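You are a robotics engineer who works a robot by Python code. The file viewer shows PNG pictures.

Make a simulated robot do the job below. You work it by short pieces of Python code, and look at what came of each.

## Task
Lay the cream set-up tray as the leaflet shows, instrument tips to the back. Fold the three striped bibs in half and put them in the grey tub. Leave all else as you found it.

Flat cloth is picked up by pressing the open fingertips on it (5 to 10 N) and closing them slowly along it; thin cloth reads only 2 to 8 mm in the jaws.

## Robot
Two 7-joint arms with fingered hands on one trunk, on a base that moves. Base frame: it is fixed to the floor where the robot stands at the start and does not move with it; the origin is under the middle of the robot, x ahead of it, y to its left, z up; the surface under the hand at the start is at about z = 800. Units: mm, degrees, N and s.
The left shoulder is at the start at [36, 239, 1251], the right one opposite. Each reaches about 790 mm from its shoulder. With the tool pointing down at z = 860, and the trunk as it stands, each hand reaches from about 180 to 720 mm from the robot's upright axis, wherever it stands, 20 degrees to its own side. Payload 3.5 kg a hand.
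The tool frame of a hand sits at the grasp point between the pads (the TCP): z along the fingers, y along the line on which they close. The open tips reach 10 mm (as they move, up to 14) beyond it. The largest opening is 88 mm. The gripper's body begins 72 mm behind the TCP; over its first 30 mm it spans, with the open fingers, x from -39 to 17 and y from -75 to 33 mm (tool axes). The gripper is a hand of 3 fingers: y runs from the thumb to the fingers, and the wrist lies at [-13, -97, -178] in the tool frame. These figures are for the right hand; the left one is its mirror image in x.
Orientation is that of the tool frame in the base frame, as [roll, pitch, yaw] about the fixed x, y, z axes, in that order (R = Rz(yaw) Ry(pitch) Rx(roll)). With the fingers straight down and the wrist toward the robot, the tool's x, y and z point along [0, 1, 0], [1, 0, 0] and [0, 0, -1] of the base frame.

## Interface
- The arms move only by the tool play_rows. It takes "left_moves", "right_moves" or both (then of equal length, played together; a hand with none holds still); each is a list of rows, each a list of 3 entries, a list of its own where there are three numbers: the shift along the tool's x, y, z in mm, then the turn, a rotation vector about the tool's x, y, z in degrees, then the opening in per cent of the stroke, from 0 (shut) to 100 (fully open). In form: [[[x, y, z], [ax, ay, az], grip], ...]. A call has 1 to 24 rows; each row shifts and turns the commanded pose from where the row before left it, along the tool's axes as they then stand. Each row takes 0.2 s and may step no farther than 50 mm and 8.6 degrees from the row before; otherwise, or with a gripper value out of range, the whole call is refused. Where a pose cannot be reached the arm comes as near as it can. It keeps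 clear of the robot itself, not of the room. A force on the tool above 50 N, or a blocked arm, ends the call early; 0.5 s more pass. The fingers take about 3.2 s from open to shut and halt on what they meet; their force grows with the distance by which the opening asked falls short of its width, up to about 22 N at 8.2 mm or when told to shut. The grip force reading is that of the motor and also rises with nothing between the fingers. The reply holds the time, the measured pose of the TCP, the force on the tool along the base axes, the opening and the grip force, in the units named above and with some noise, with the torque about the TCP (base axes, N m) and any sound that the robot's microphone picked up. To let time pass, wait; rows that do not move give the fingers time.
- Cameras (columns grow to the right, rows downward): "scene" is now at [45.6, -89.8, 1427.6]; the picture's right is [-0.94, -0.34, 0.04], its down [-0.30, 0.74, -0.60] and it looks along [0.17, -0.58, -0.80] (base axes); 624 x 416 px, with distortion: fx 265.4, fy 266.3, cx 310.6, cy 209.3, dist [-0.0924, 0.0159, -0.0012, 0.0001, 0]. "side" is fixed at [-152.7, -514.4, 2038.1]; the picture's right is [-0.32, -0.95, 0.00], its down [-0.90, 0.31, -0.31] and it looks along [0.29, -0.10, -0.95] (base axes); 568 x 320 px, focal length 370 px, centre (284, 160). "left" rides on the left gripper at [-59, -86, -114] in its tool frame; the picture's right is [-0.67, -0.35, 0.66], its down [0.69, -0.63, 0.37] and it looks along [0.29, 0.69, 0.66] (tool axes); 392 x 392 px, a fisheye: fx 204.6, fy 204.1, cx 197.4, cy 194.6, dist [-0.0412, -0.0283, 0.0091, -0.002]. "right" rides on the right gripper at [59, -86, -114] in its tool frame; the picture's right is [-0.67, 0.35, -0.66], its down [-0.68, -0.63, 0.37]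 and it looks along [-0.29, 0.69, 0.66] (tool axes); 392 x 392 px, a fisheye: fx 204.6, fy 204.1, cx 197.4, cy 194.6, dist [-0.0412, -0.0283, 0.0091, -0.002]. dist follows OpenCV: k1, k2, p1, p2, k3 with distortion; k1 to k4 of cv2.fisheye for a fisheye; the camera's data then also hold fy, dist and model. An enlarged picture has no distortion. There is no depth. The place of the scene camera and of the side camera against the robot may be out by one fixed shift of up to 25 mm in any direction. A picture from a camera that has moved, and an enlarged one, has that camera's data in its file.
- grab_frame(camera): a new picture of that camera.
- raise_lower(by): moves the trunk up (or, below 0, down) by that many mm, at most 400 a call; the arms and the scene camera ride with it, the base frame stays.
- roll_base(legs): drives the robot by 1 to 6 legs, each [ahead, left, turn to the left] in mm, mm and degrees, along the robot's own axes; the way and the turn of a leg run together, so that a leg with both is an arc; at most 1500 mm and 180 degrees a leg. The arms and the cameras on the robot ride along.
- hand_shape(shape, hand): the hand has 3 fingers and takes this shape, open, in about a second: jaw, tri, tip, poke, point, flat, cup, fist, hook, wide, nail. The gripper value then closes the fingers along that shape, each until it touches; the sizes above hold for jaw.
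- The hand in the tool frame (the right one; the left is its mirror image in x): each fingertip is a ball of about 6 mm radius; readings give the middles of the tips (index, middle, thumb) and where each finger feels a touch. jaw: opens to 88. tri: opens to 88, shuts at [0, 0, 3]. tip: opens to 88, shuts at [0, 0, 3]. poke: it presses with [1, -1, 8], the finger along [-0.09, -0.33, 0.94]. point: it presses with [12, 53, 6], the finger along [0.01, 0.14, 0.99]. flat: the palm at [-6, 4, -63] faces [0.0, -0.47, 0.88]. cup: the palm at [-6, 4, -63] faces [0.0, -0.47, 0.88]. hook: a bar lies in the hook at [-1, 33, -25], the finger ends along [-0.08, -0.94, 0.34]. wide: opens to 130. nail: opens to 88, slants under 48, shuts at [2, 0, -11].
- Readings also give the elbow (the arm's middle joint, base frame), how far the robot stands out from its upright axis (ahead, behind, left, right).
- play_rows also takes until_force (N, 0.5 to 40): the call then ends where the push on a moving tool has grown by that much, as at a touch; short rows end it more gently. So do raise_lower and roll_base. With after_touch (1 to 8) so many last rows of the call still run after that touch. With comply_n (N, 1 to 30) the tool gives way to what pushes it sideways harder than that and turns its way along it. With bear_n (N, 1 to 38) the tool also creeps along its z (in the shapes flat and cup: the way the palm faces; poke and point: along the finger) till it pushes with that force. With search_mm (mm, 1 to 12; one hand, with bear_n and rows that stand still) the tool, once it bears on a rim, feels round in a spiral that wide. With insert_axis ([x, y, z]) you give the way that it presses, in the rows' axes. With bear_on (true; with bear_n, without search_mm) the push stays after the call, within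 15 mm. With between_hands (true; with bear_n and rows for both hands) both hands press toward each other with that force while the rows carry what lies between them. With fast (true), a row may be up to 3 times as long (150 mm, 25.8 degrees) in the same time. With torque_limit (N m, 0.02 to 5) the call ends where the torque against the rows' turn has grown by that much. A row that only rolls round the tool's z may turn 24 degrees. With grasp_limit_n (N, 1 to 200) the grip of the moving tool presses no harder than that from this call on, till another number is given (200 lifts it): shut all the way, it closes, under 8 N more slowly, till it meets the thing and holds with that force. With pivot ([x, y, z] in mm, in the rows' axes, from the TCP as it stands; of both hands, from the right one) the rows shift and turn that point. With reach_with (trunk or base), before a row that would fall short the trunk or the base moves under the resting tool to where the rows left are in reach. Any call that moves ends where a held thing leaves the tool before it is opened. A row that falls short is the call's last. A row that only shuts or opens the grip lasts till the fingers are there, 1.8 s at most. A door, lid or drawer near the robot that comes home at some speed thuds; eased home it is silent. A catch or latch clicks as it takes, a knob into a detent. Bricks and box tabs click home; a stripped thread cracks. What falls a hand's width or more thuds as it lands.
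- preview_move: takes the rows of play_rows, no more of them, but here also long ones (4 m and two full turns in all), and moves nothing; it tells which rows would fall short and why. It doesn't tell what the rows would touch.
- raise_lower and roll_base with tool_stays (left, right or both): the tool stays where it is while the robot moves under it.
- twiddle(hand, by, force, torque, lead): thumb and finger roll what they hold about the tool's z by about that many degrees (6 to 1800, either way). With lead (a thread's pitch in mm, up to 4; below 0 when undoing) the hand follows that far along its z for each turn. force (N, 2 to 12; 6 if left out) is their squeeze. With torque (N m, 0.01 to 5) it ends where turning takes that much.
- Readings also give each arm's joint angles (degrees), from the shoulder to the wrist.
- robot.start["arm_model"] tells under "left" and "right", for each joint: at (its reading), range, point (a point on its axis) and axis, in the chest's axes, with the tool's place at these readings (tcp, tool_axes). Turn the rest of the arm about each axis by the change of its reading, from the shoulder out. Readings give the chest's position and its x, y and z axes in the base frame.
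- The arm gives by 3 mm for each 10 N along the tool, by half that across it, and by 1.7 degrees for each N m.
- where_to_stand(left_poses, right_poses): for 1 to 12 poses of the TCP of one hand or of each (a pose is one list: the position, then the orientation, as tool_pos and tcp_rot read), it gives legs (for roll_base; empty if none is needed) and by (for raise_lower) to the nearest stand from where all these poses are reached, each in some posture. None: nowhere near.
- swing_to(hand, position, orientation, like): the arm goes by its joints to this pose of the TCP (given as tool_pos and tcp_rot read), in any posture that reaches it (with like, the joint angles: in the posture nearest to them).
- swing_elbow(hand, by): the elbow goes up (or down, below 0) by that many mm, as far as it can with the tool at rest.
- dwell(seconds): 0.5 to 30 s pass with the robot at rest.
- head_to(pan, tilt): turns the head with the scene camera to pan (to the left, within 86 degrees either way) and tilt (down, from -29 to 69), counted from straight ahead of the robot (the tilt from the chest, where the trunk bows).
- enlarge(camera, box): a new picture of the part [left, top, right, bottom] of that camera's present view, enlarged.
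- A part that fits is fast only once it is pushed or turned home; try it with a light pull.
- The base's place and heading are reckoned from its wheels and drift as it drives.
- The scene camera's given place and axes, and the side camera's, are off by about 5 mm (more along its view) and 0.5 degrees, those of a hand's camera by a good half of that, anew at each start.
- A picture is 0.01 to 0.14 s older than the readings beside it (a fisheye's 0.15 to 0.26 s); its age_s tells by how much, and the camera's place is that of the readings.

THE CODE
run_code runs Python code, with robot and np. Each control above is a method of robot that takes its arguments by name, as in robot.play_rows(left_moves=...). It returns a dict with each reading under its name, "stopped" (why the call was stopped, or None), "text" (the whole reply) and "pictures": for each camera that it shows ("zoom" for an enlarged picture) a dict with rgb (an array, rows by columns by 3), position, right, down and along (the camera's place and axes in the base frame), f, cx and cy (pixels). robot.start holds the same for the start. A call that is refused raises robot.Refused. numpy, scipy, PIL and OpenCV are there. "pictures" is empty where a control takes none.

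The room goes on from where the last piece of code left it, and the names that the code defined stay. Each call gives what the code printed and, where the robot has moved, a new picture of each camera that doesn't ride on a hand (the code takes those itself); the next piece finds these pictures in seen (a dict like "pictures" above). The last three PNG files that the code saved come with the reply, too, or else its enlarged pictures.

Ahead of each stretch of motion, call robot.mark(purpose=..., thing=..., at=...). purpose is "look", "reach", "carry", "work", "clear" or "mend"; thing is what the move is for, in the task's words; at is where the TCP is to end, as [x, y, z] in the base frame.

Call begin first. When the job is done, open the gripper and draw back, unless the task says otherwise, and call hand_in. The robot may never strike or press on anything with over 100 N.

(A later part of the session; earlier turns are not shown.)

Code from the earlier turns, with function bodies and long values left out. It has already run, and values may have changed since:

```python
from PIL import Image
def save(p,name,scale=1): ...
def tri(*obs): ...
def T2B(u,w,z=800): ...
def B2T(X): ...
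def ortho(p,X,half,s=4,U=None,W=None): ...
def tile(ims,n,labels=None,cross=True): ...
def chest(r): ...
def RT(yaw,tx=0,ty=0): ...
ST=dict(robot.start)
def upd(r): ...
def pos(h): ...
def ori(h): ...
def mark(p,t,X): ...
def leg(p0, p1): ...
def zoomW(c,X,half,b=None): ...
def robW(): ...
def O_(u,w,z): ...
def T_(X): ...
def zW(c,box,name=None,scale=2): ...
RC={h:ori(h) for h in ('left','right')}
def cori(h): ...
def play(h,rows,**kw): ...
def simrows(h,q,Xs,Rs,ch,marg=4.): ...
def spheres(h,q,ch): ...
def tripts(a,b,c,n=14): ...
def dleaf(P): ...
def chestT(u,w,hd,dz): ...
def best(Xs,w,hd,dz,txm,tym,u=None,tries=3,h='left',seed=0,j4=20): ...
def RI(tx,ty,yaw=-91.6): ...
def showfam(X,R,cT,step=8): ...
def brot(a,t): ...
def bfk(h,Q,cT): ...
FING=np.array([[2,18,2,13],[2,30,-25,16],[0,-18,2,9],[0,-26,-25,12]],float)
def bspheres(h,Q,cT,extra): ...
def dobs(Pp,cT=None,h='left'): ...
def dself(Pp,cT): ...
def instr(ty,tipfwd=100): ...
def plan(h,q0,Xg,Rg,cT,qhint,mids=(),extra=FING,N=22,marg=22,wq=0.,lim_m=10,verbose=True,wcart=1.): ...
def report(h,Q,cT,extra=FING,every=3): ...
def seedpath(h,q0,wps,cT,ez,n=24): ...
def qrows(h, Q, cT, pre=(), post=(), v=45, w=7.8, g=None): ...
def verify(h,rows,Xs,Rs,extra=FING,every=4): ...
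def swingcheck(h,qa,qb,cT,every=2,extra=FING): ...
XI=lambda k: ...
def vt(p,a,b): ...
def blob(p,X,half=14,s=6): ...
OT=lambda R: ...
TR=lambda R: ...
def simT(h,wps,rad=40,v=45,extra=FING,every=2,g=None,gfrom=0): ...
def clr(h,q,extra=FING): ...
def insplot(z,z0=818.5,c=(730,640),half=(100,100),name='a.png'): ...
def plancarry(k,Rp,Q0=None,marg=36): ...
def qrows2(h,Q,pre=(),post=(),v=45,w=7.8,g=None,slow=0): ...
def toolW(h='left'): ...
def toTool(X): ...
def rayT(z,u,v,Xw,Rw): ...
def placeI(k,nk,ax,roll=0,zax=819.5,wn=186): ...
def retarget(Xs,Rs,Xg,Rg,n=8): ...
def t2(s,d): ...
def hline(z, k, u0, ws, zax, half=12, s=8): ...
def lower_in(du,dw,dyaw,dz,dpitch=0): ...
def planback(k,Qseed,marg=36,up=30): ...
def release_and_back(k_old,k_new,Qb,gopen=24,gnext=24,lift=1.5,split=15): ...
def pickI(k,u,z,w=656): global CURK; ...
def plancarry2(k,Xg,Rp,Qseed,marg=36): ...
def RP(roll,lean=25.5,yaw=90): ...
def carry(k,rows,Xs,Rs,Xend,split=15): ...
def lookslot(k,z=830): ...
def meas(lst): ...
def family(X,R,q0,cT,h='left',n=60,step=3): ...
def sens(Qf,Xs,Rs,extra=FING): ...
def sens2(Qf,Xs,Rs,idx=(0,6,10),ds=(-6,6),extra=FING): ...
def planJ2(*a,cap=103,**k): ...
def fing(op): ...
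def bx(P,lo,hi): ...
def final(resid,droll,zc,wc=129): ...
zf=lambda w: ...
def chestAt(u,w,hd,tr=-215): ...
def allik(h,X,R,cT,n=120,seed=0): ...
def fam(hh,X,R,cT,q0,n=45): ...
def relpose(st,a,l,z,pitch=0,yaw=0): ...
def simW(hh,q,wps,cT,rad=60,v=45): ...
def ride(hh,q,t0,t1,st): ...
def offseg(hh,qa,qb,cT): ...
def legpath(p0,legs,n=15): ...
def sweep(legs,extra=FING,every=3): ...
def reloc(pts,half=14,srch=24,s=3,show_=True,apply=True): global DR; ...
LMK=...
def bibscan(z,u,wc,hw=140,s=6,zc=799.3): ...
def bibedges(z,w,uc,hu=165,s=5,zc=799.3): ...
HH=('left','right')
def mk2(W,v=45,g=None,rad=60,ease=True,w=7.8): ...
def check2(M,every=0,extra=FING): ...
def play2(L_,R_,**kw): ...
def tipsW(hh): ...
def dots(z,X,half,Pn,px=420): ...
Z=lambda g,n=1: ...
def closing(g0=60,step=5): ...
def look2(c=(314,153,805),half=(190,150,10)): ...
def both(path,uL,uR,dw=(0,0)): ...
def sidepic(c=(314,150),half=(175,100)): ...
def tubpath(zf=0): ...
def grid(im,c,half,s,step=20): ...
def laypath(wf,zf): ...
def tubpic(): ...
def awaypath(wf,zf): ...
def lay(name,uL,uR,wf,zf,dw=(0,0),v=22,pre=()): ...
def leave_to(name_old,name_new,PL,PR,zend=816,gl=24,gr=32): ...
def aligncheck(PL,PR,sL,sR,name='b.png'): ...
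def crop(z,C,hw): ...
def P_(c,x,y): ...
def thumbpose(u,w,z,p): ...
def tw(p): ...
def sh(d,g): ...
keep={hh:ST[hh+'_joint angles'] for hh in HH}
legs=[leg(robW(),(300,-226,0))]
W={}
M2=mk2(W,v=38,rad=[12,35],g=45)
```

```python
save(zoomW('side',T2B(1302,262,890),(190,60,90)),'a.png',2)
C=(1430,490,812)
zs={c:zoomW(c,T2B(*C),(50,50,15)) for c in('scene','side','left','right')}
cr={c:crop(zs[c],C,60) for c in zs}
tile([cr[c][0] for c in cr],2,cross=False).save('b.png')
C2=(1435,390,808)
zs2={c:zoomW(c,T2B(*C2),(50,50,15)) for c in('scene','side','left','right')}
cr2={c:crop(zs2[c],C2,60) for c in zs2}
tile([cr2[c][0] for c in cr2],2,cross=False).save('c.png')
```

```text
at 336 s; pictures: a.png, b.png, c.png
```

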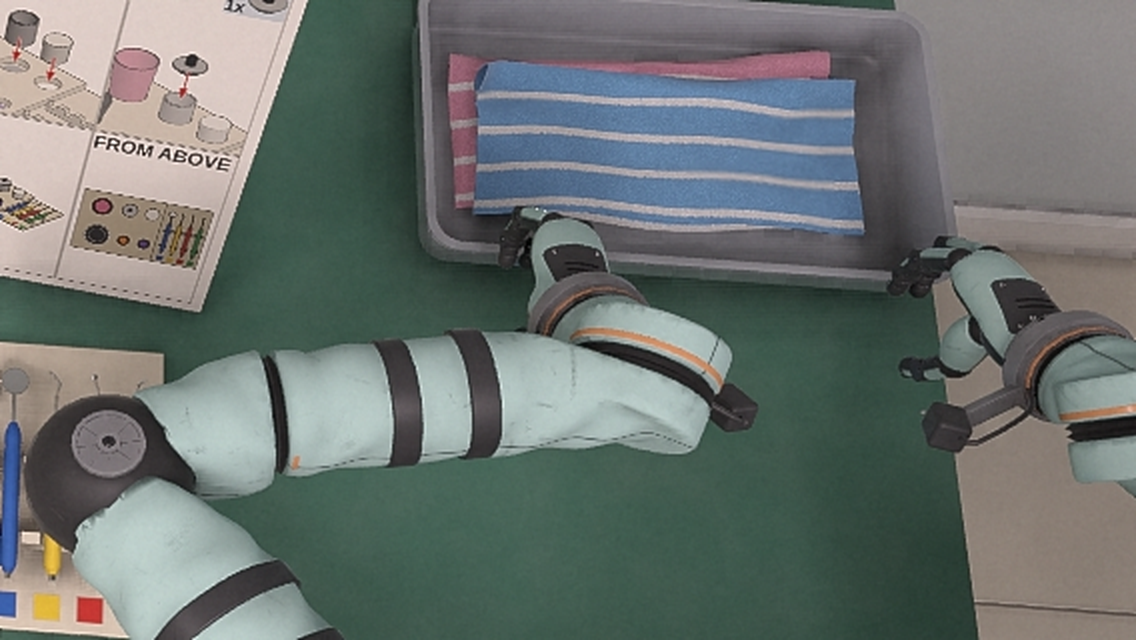

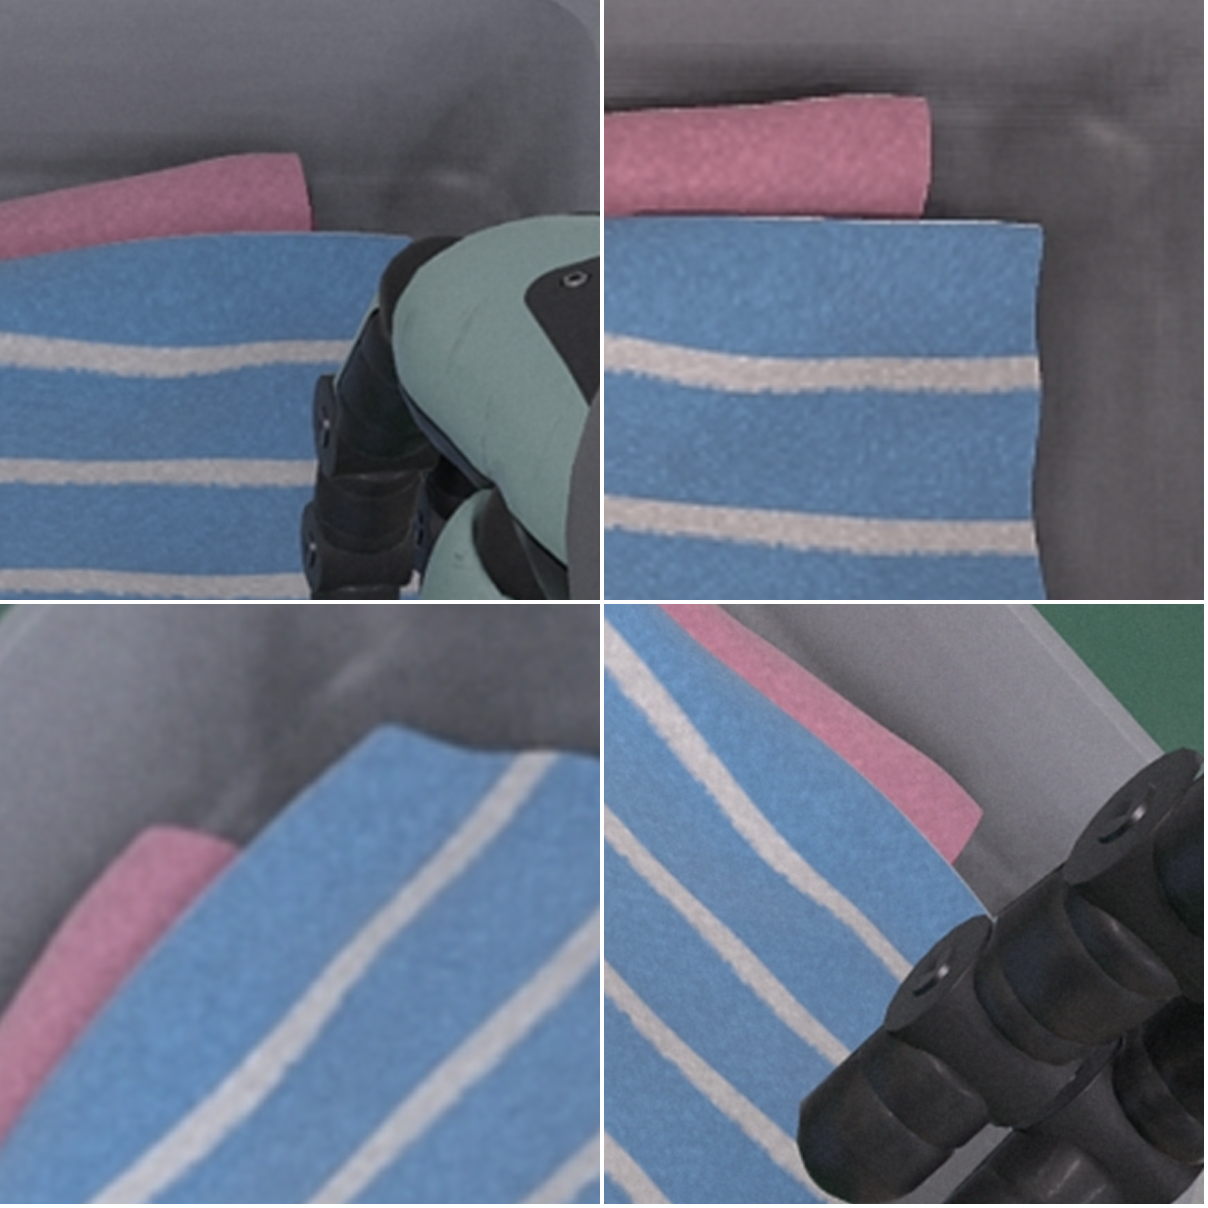

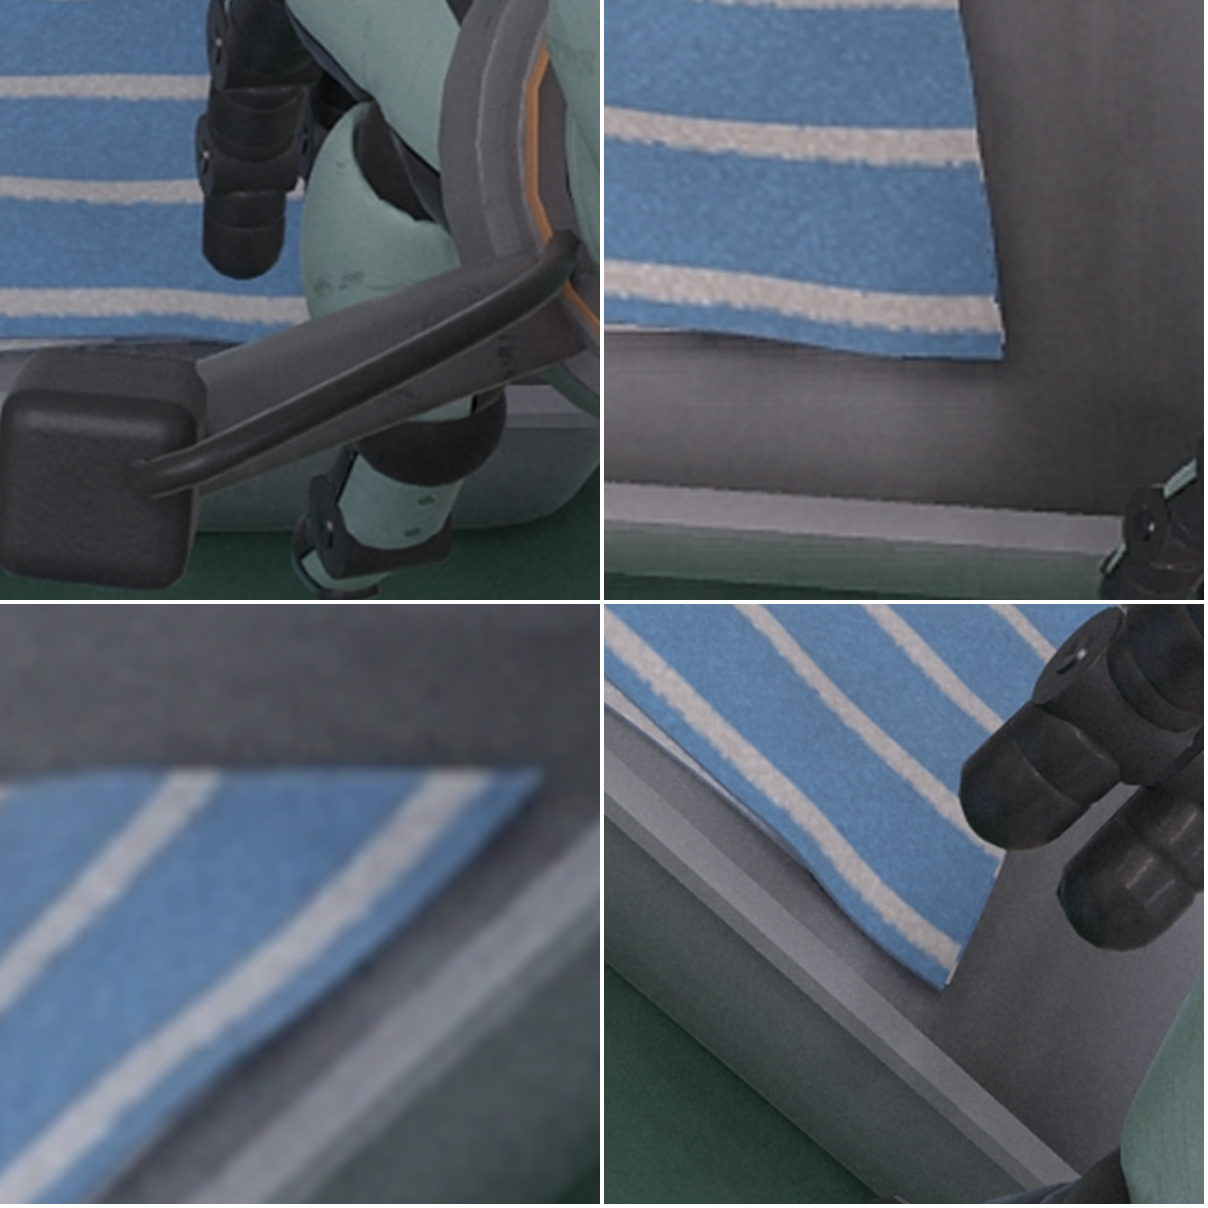

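```python
X,res=tri(P_('side',1043,226),P_('left',390,725)); print('blue fold R',B2T(X).round(1),res)
X,res=tri(P_('side',924,98),P_('left',152,826),P_('scene',298,154),P_('right',981,812)); print('pink fold R',B2T(X).round(1),res)
zs,cr=zs2,cr2
X,res=tri(P_('side',1003,359),P_('left',546,769),P_('right',944,990)); print('blue corner R',B2T(X).round(1),res)
legs=[leg(robW(),(300,-226,0))]; sweep(legs,FING,every=0)
print(LMK)
```

```text
blue fold R [1458.1  506.8  809.7] [1.5, 1.5]
pink fold R [1434.6  524.8  817.6] [1.2, 2.9, 0.9, 1.2]
blue corner R [1450.4  378.6  809.6] [1.2, 1.6, 0.5]
end [ 300. -226.   -0.] min: left,right,body,leg [66. 66. 59. 36.]
{'pBL': (169, 281, 799.3), 'pFL': (161, 26, 799.3), 'pFR': (451, 23, 799.3), 'pBR': (459, 278, 799.3), 'yBL': (139, 576, 799.3), 'yBR': (429, 573, 799.3), 'yFR': (421, 319, 799.3), 'tFL': (0, 0, 797), 'mark': (840, 57, 803.3), 'trayFL': (563, 37, 815)}
at 336 s; pictures: none, as the robot has not moved
```

```python
mark('reach','yellow striped bib',O_(161,457,809))
r=upd(robot.roll_base(legs=legs)); RC['left']=ori('left'); RC['right']=ori('right')
print(r['stopped'],ST['clock'],robW())
LMY={k:v for k,v in LMK.items() if not k.startswith('p')}
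LMY['yFL']=(131,324,799.3)
reloc(LMY,srch=34)
print(T_(pos('left')),T_(pos('right')))
```

```text
None 340.6 [ 306.28 -215.84   -0.5 ]
['yBL', 'yBR', 'trayFL', 'yFL'] [-4.81  0.7   0.56] [[-0.3, -0.3], [-0.1, 0.7], [0.5, 0.2], [-0.1, -0.5]]
[ 316.07 -215.26   -0.47]
[189.03 269.61 950.69] [436.58 268.31 950.19]
at 341 s; pictures: scene, side, a.png
```

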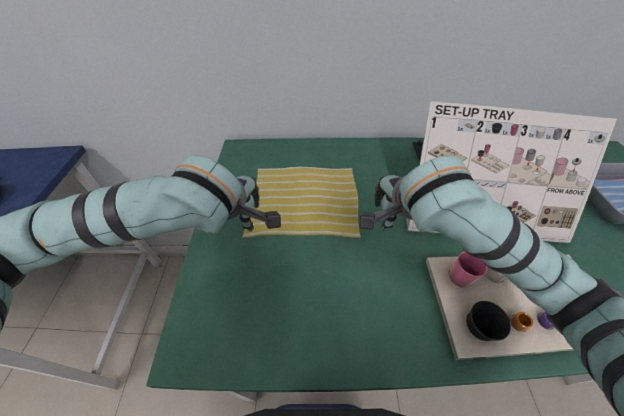

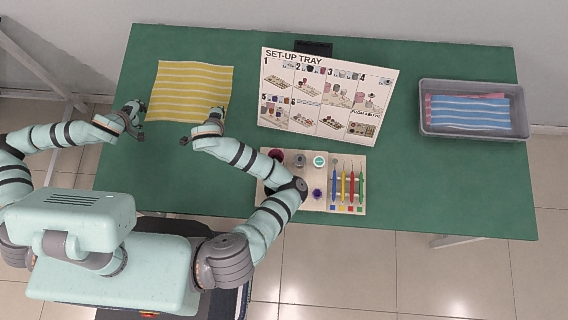

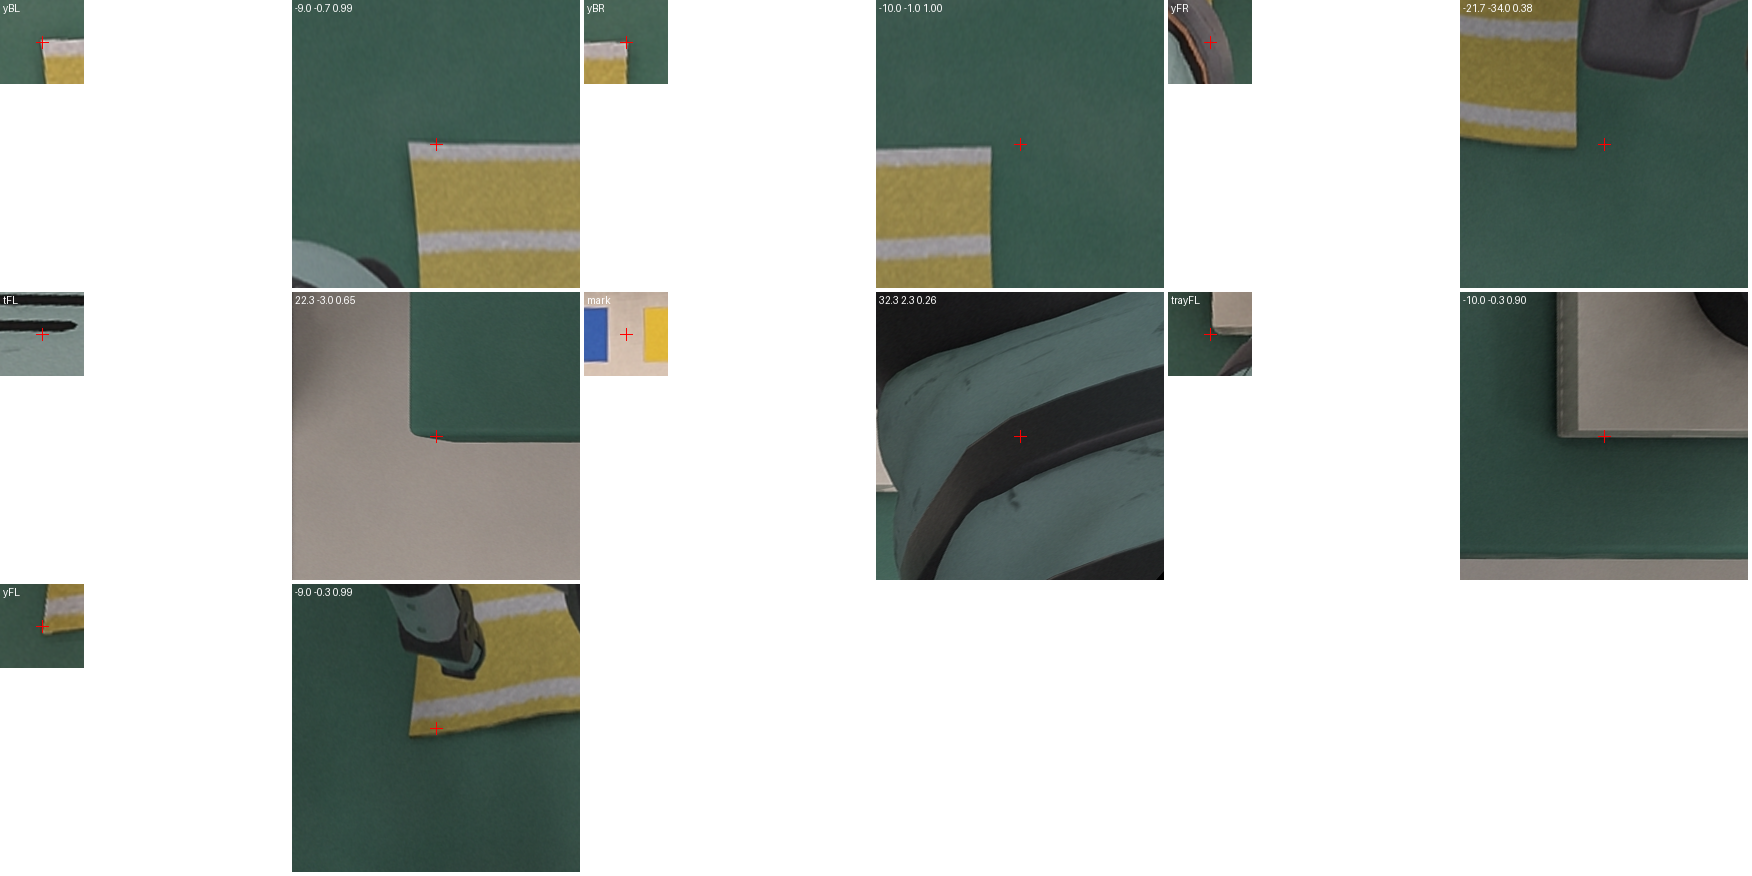

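```python
PL=(161,454); PR=(408,448.5)
W={hh:[((Pq[0]+4,Pq[1]-35,885),RT(0,-2)),((*Pq,838),RT(0,-0.5)),((*Pq,816),RT(0,-0.5))] for hh,Pq in(('left',PL),('right',PR))}
M2=mk2(W,v=34,rad=[40,12],g=50)
print(np.round([T_(x) for x in M2['left'][1]]).tolist())
ok=check2(M2,every=3)
```

```text
[[187.0, 283.0, 945.0], [183.0, 310.0, 933.0], [178.0, 340.0, 920.0], [173.0, 369.0, 907.0], [168.0, 399.0, 893.0], [164.0, 425.0, 874.0], [162.0, 446.0, 849.0], [161.0, 454.0, 828.0], [161.0, 454.0, 816.0]]
left 9 rows, end [ 66.  33. -58.  63.  57. -65.  67.] elbow z min 1038
  0 tcp [187. 283. 945.] yaw -0 z [-0.   0.1 -1. ] q [  65.   52.  -56.  122.   71. -108.  111.] E [ -99.   91. 1080.] clr 132(#22) self 209
  3 tcp [173. 369. 907.] yaw -0 z [-0.   0.1 -1. ] q [ 65.  47. -55.  99.  64. -90.  91.] E [ -76.  101. 1064.] clr 94(#22) self 271
  6 tcp [162. 446. 849.] yaw 0 z [ 0.  0. -1.] q [ 67.  37. -57.  70.  59. -72.  71.] E [ -26.  120. 1050.] clr 35(#22) self 251
  8 tcp [161. 454. 816.] yaw 0 z [-0.  0. -1.] q [ 66.  33. -58.  63.  57. -65.  67.] E [ -10.  120. 1038.] clr 2(#22) self 242
  min clearance 2 (knot 8, sphere 22), arm 144, self 209, joint margin 22, TCP way 228
right 9 rows, end [ 63.  20. -44.  59.  46. -73.  65.] elbow z min 986
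  0 tcp [434. 282. 944.] yaw -0 z [-0.   0.1 -1. ] q [  49.   36.  -35.  121.   67. -124.  101.] E [681.  62. 986.] clr 95(#6) self 207
  3 tcp [420. 366. 906.] yaw -0 z [-0.   0.1 -1. ] q [  55.   31.  -38.   97.   56. -103.   84.] E [647.  87. 997.] clr 89(#7) self 215
  6 tcp [409. 441. 849.] yaw -0 z [ 0.  0. -1.] q [ 63.  23. -43.  66.  49. -81.  69.] E [ 596.  113. 1013.] clr 35(#22) self 212
  8 tcp [408. 448. 816.] yaw -0 z [ 0.  0. -1.] q [ 63.  20. -44.  59.  46. -73.  65.] E [ 582.  113. 1009.] clr 2(#22) self 204
  min clearance 2 (knot 8, sphere 22), arm 83, self 204, joint margin 23, TCP way 224
preview in reach
at 341 s; pictures: scene, side
```

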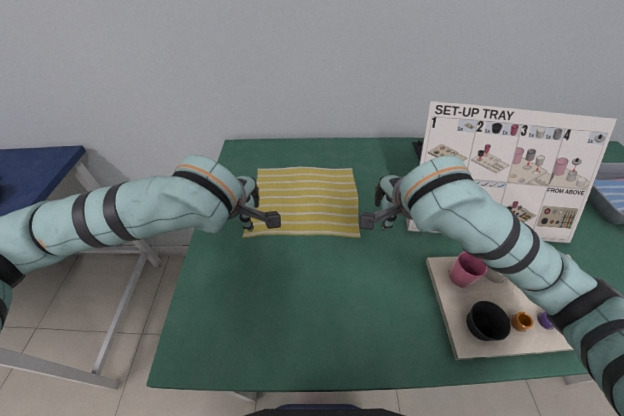

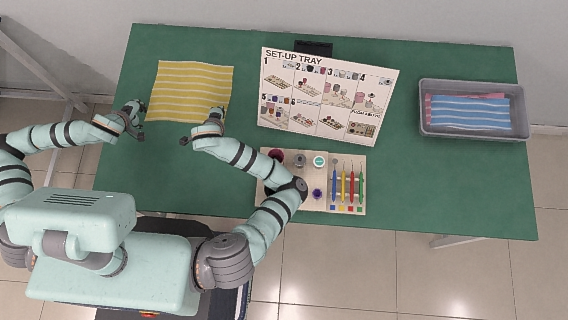

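```python
mark('reach','yellow striped bib',O_(*PL,809))
r=play2(M2['left'][0]+Z(50),M2['right'][0]+Z(50))
for hh in HH: print(hh,'pitch',np.degrees(np.arcsin(-TR(ori(hh))[1,2])).round(2),'roll',np.degrees(np.arcsin(TR(ori(hh))[0,2])).round(2))
aligncheck(PL,PR,455.0,447.7)
def ypic(name='c.png',cams=('scene',)):
    ims=[grid(ortho(zoomW(c,T2B(285,450,800),(170,145,2)),T2B(285,450,799.5),(175,145),3),(285,450),(175,145),3) for c in cams]
    tile(ims,1,cross=False).save(name)
ypic()
```

```text
left T [162.5 453.9 816.2] F [-2.0, -0.2, -0.2] gap 43.0 gf 0.2 q [ 66.  34. -57.  64.  56. -66.  68.] Ez 1039.0
right T [409.5 448.7 816. ] F [0.0, 0.7, 1.0] gap 42.6 gf 0.1 q [ 63.  20. -44.  59.  46. -74.  66.] Ez 1008.0
t 342.7 None {}
left pitch -0.6 roll -0.2
right pitch -0.5 roll 0.0
left [[167.2 481.7 812.8]
 [152.8 481.9 813.6]
 [162.9 425.2 814.4]]
right [[404.1 477.2 811.9]
 [419.6 476.4 814. ]
 [409.8 420.5 814.1]]
at 343 s; pictures: scene, side, b.png, c.png
```

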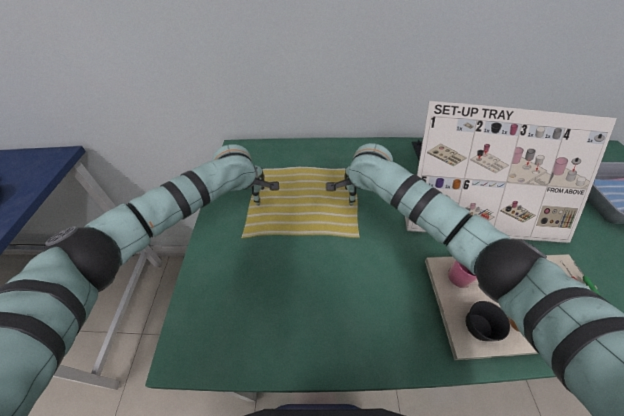

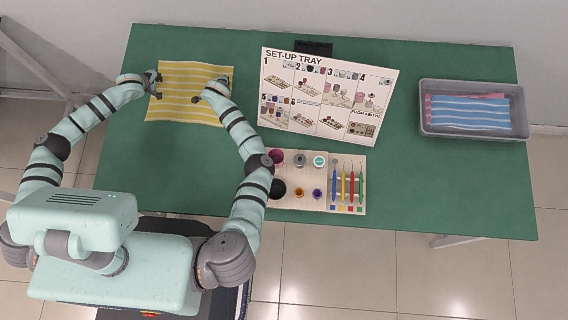

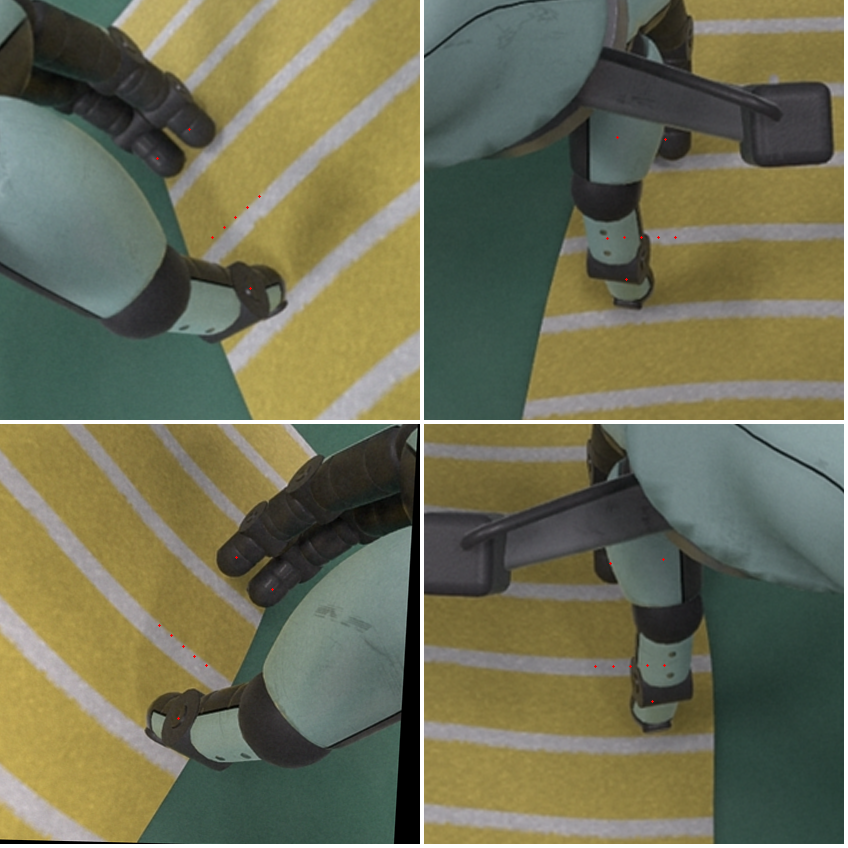

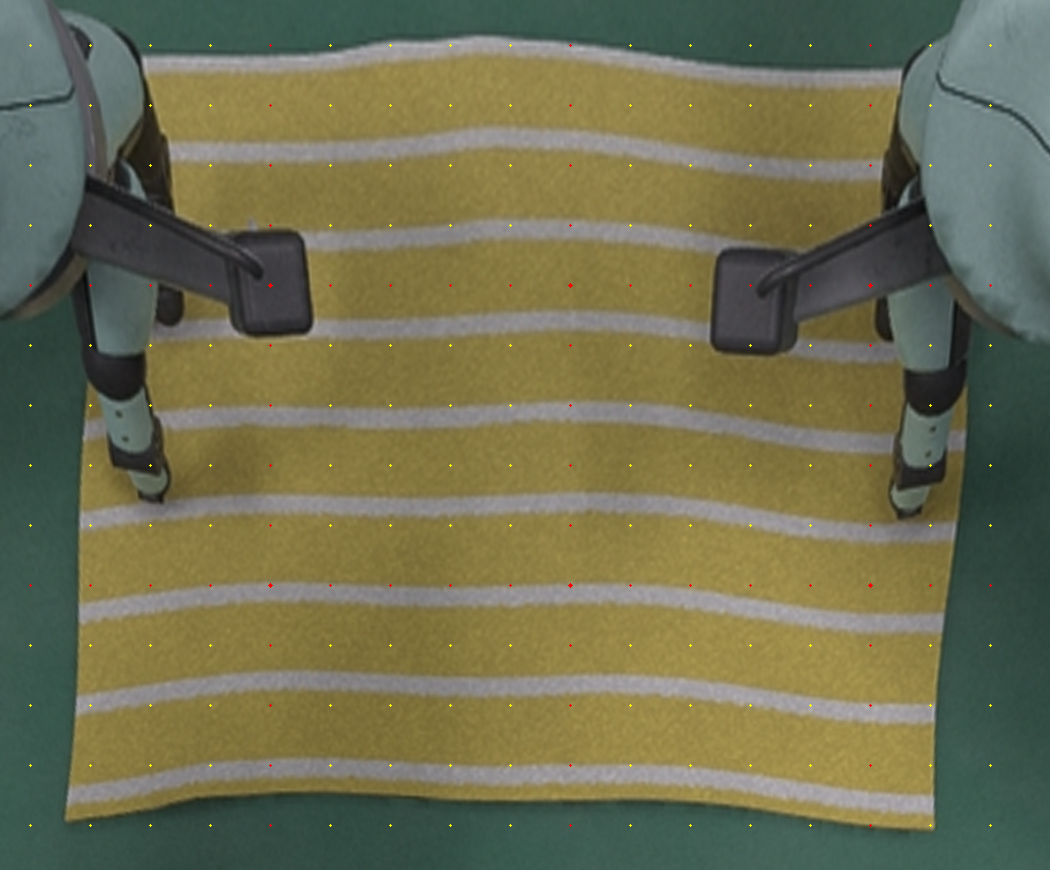

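```python
mark('work','yellow striped bib',O_(162,452.5,809))
rows=[[[0,-1.5,4],[0,0,0],50]]+Z(50,4)+[[[0,0,0],[0,0,0],g] for g in(45,40,35,30,26)]
r=play2(rows,rows,bear_n=7,grasp_limit_n=18)
for hh in HH: print(hh,ST[hh+'_fingertips'])
ypic(cams=('scene','side'))
tile([np.array(Image.fromarray(zW(hh,[120,120,330,330] if hh=='left' else [62,120,272,330])['rgb'].astype(np.uint8)).resize((600,600),Image.LANCZOS)) for hh in HH],2,cross=False).save('b.png')
```

```text
left T [162.7 454.2 810.2] F [-0.5, -1.7, 3.1] gap 35.7 gf 0.1 q [ 65.  33. -57.  63.  55. -65.  68.] Ez 1036.0
right T [409.5 449.  808.6] F [1.3, 0.7, 2.3] gap 23.0 gf 3.3 q [ 63.  19. -44.  58.  45. -72.  65.] Ez 1006.0
t 345.1 stopped in row 7 (left hand): the held thing left the tool; the commanded pose is now the measured one {'left_mean force': [-0.39, 0.33, 6.12], 'right_mean force': [-0.27, 0.17, 4.41], 'stopped in row 7 (left hand)': 'the held thing left the tool; the commanded pose is now the measured one'}
left [[-4.8, 26.9, 3.7], [9.1, 23.9, 3.0], [-0.6, -23.1, 2.3]]
right [[4.5, 14.8, 3.7], [-8.4, 18.7, 2.4], [0.8, -12.2, 0.7]]
at 345 s; pictures: scene, side, c.png, b.png
```

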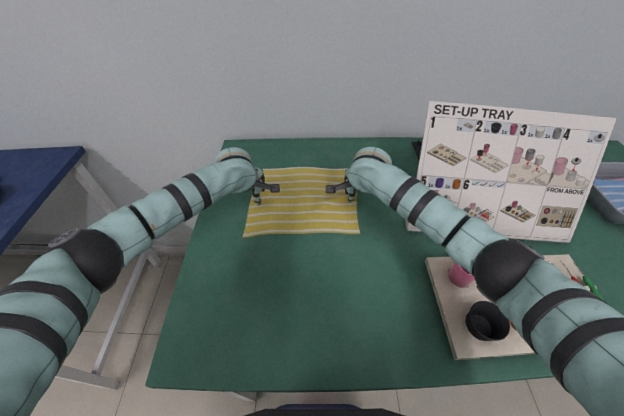

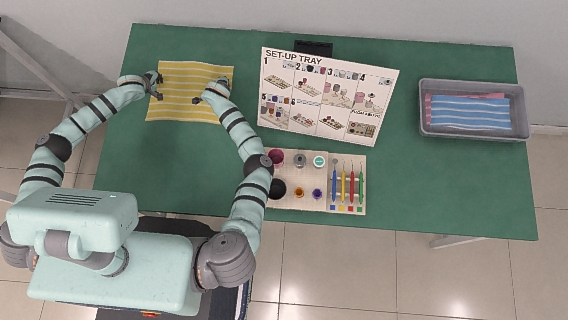

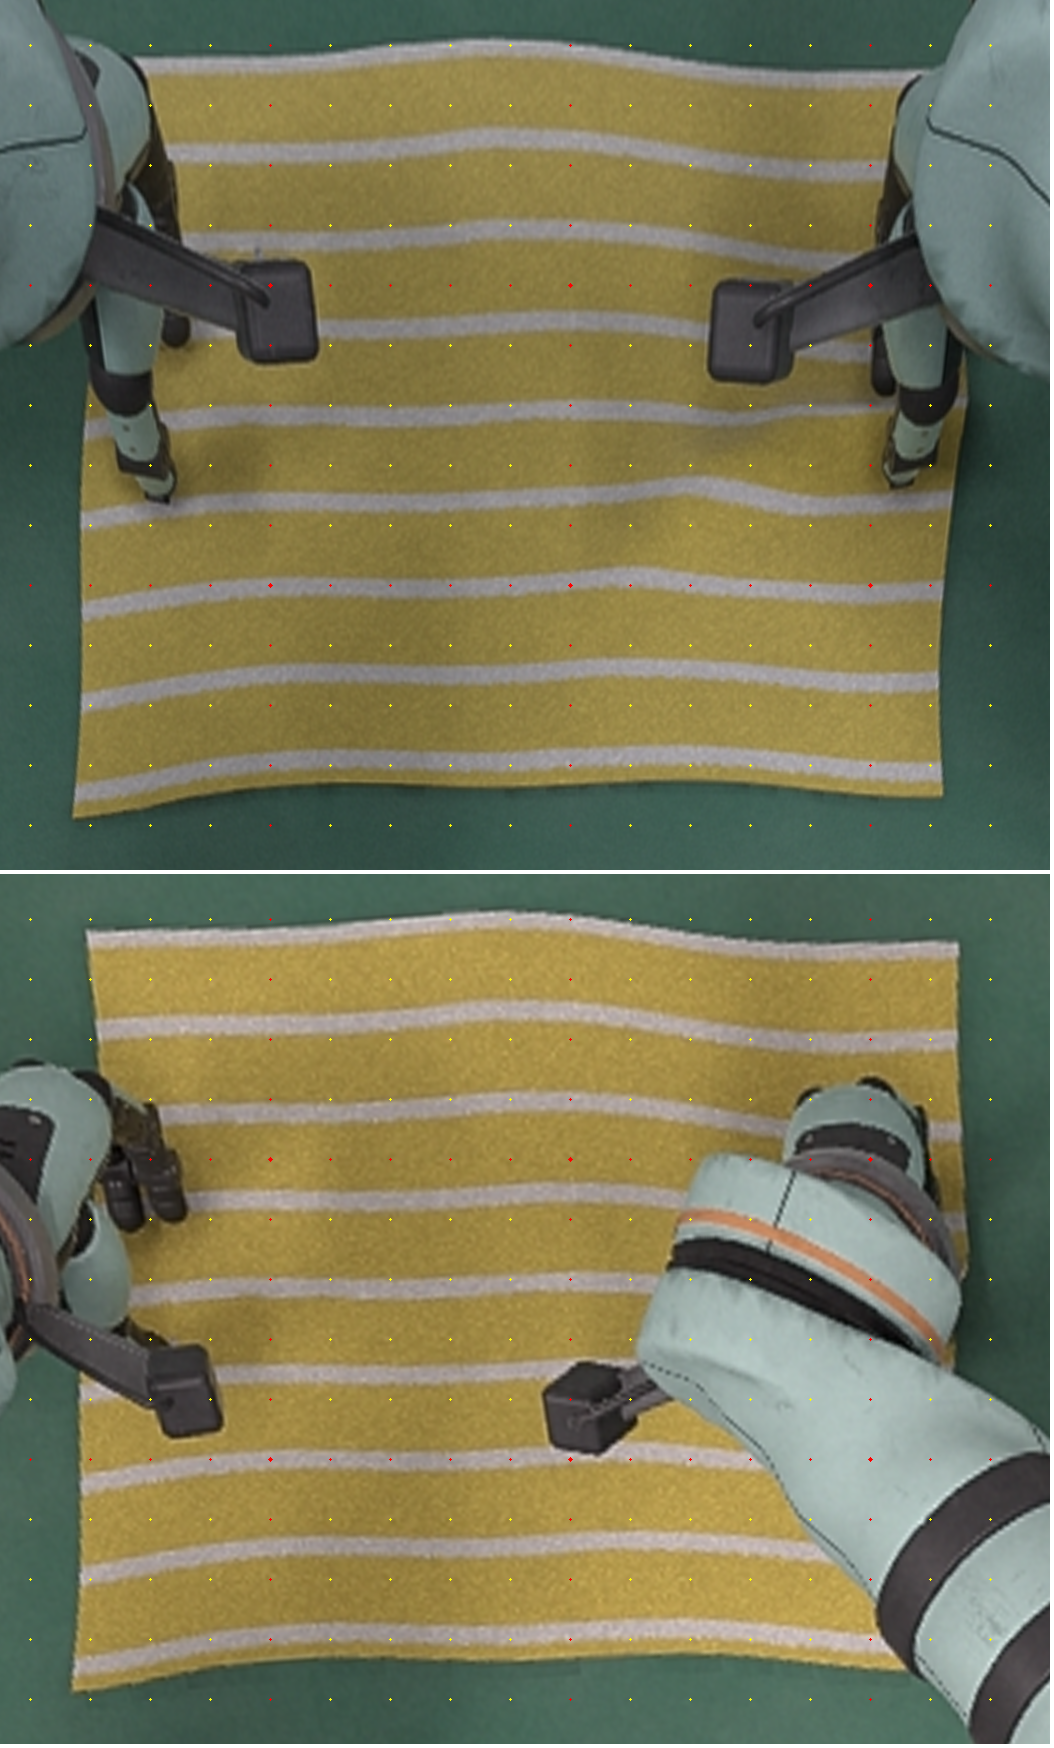

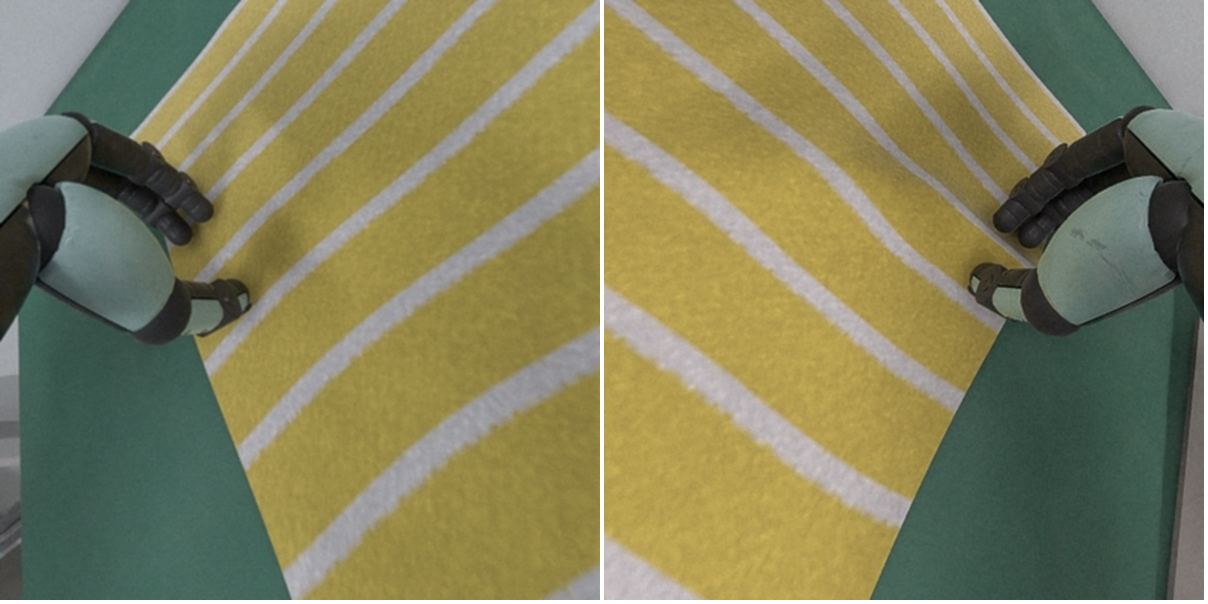

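```python
gl=[37,33,29,25,21,17,13,9,5,0]; gr=[26,26,26,26,22,18,14,10,5,0]
Lr=Z(40,3)+[[[0,1.15,0],[0,0,0],g] for g in gl]+Z(0,2)
Rr_=Z(26,3)+[[[0,0 if i<4 else 8.5/6,0],[0,0,0],g] for i,g in enumerate(gr)]+Z(0,2)
mark('work','yellow striped bib',O_(162,465,809))
r=play2(Lr,Rr_,bear_n=7,grasp_limit_n=18)
for hh in HH: print(hh,ST[hh+'_fingertips'])
ypic(cams=('scene','side'))
tile([np.array(Image.fromarray(zW(hh,[120,120,330,330] if hh=='left' else [62,120,272,330])['rgb'].astype(np.uint8)).resize((600,600),Image.LANCZOS)) for hh in HH],2,cross=False).save('b.png')
```

```text
left T [163.4 465.1 810.3] F [-4.6, -0.7, 10.3] gap 0.0 gf 17.8 q [ 67.  31. -57.  57.  55. -62.  64.] Ez 1038.0
right T [409.1 455.  807.3] F [-4.9, 3.3, 8.1] gap 10.7 gf 18.2 q [ 64.  18. -44.  54.  45. -70.  63.] Ez 1011.0
t 348.6 None {'left_mean force': [-1.46, -1.53, 9.63], 'right_mean force': [-5.03, 3.0, 8.07]}
left [[-5.0, 1.8, 2.6], [9.8, 4.5, 3.1], [1.8, -3.4, 3.1]]
right [[3.9, 7.8, 2.2], [-8.9, 8.0, 2.4], [0.9, -3.8, -1.2]]
at 349 s; pictures: scene, side, c.png, b.png
```

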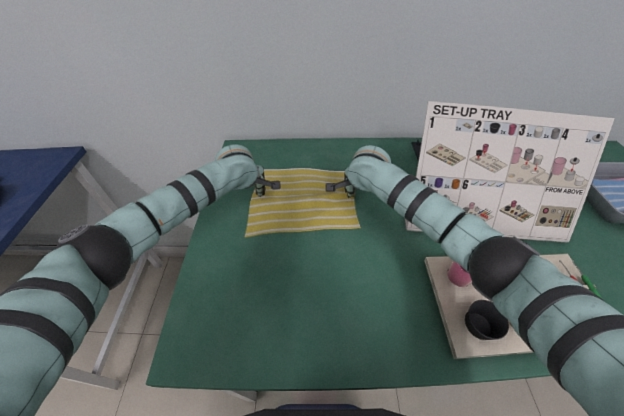

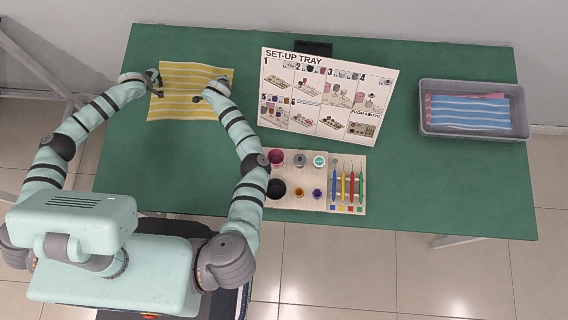

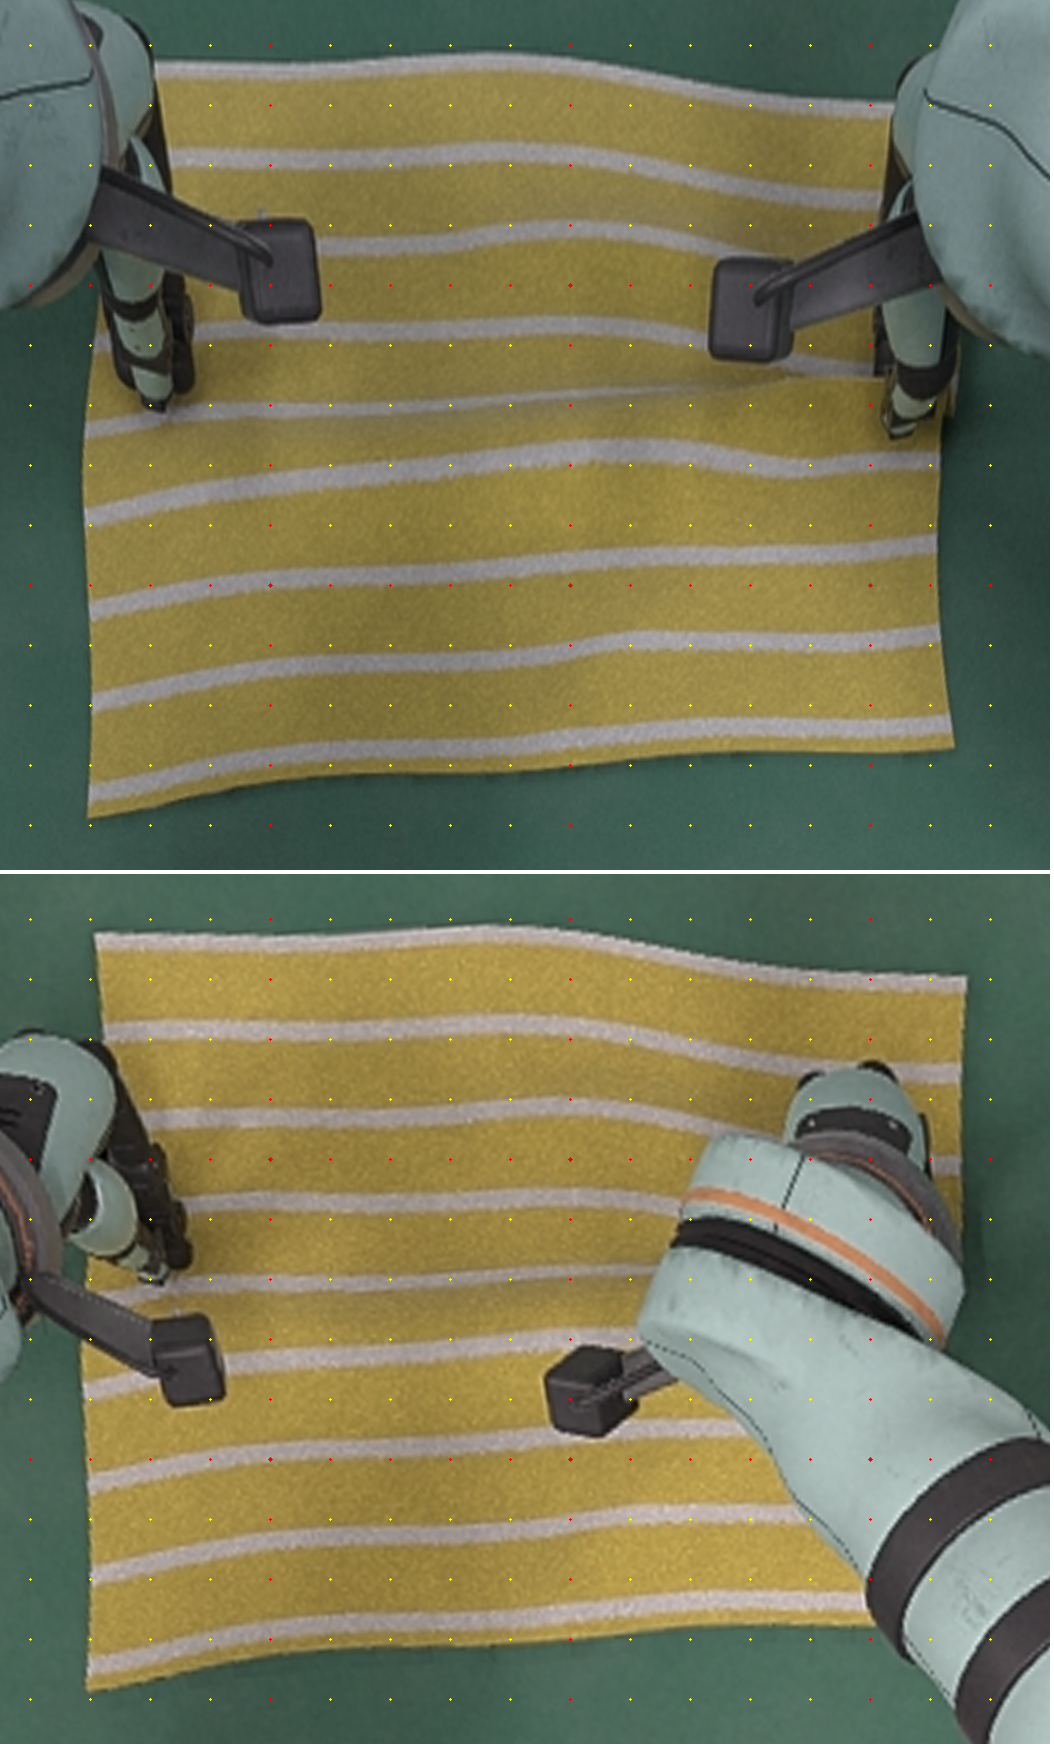

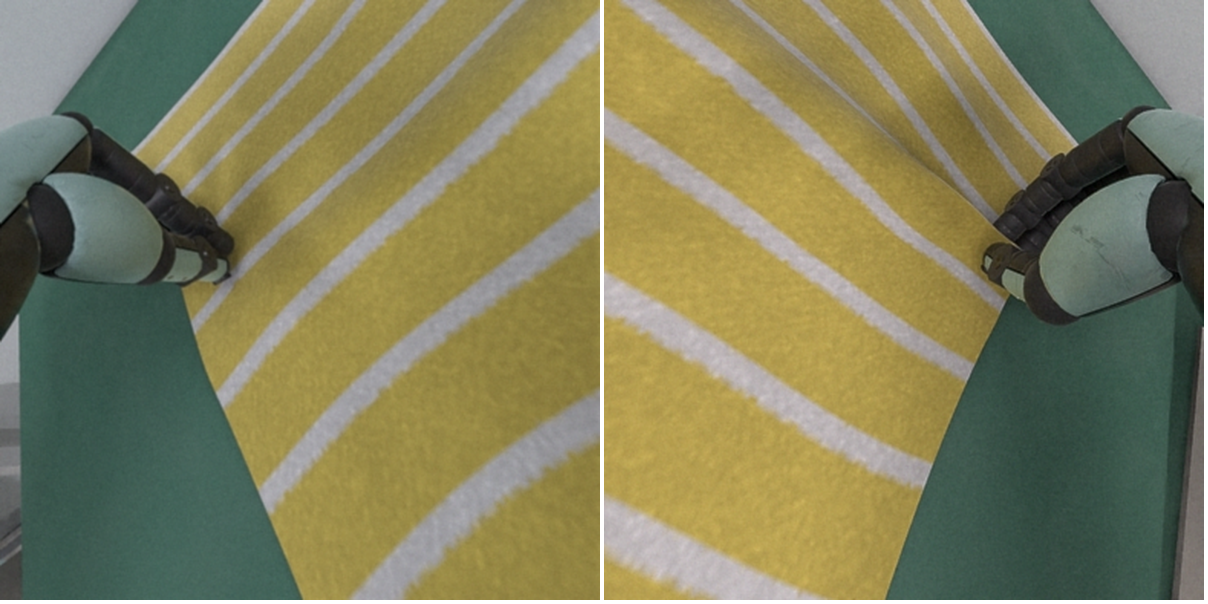

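```python
Rt=TR(cori('left'))
mark('mend','yellow striped bib',O_(162,470,809))
rows=[sh([0,0,6],0),sh([0,-3,1],48),sh([-0.5,-4,0],48),sh([-0.5,-3,0],48)]
rows[2][1]=[-1.0,0,0]; rows[3][1]=[-0.9,0,0]
r=play('left',rows+Z(48,2))
print(T_(pos('left')),np.degrees(np.arcsin(-TR(ori('left'))[1,2])).round(2),tipsW('left').round(1),ST['right_finger_gap'])
tw_=tipsW('left'); Pn=np.r_[tw_,[[162+d,456.5,799.3] for d in(-10,-5,0,5,10)],[[tw_[2][0],tw_[2][1],799.3]]]
tile([dots(zoomW(c,T2B(162,455,815),(45,55,12)),(162,455,812),60,Pn) for c in('left','scene','side')],3,cross=False).save('b.png')
```

```text
left t 350.9 stop None pos [ 646.3 -292.4  812.5] rot [177.2, -0.1, 66.4] F [-1.3, -1.3, -1.4] gap 41.3 gf 0.1 q [64.2, 33.5, -56.8, 64.6, 52.1, -64.2, 68.7] elbow [403.0, 3.0, 1033.0] chest [-19.2, -168.4, 1155.1]
   {'left_mean force': [-0.93, -1.0, -1.15], 'right_mean force': [-4.93, 2.68, 8.47], "left joints allow a turn about the tool's z of": [60.0, -60.0]}
[161.74 454.23 812.09] -2.8 [[168.4 481.1 809.1]
 [153.  481.7 809.8]
 [162.4 426.  808.1]] 7.7
at 351 s; pictures: scene, side, b.png
```

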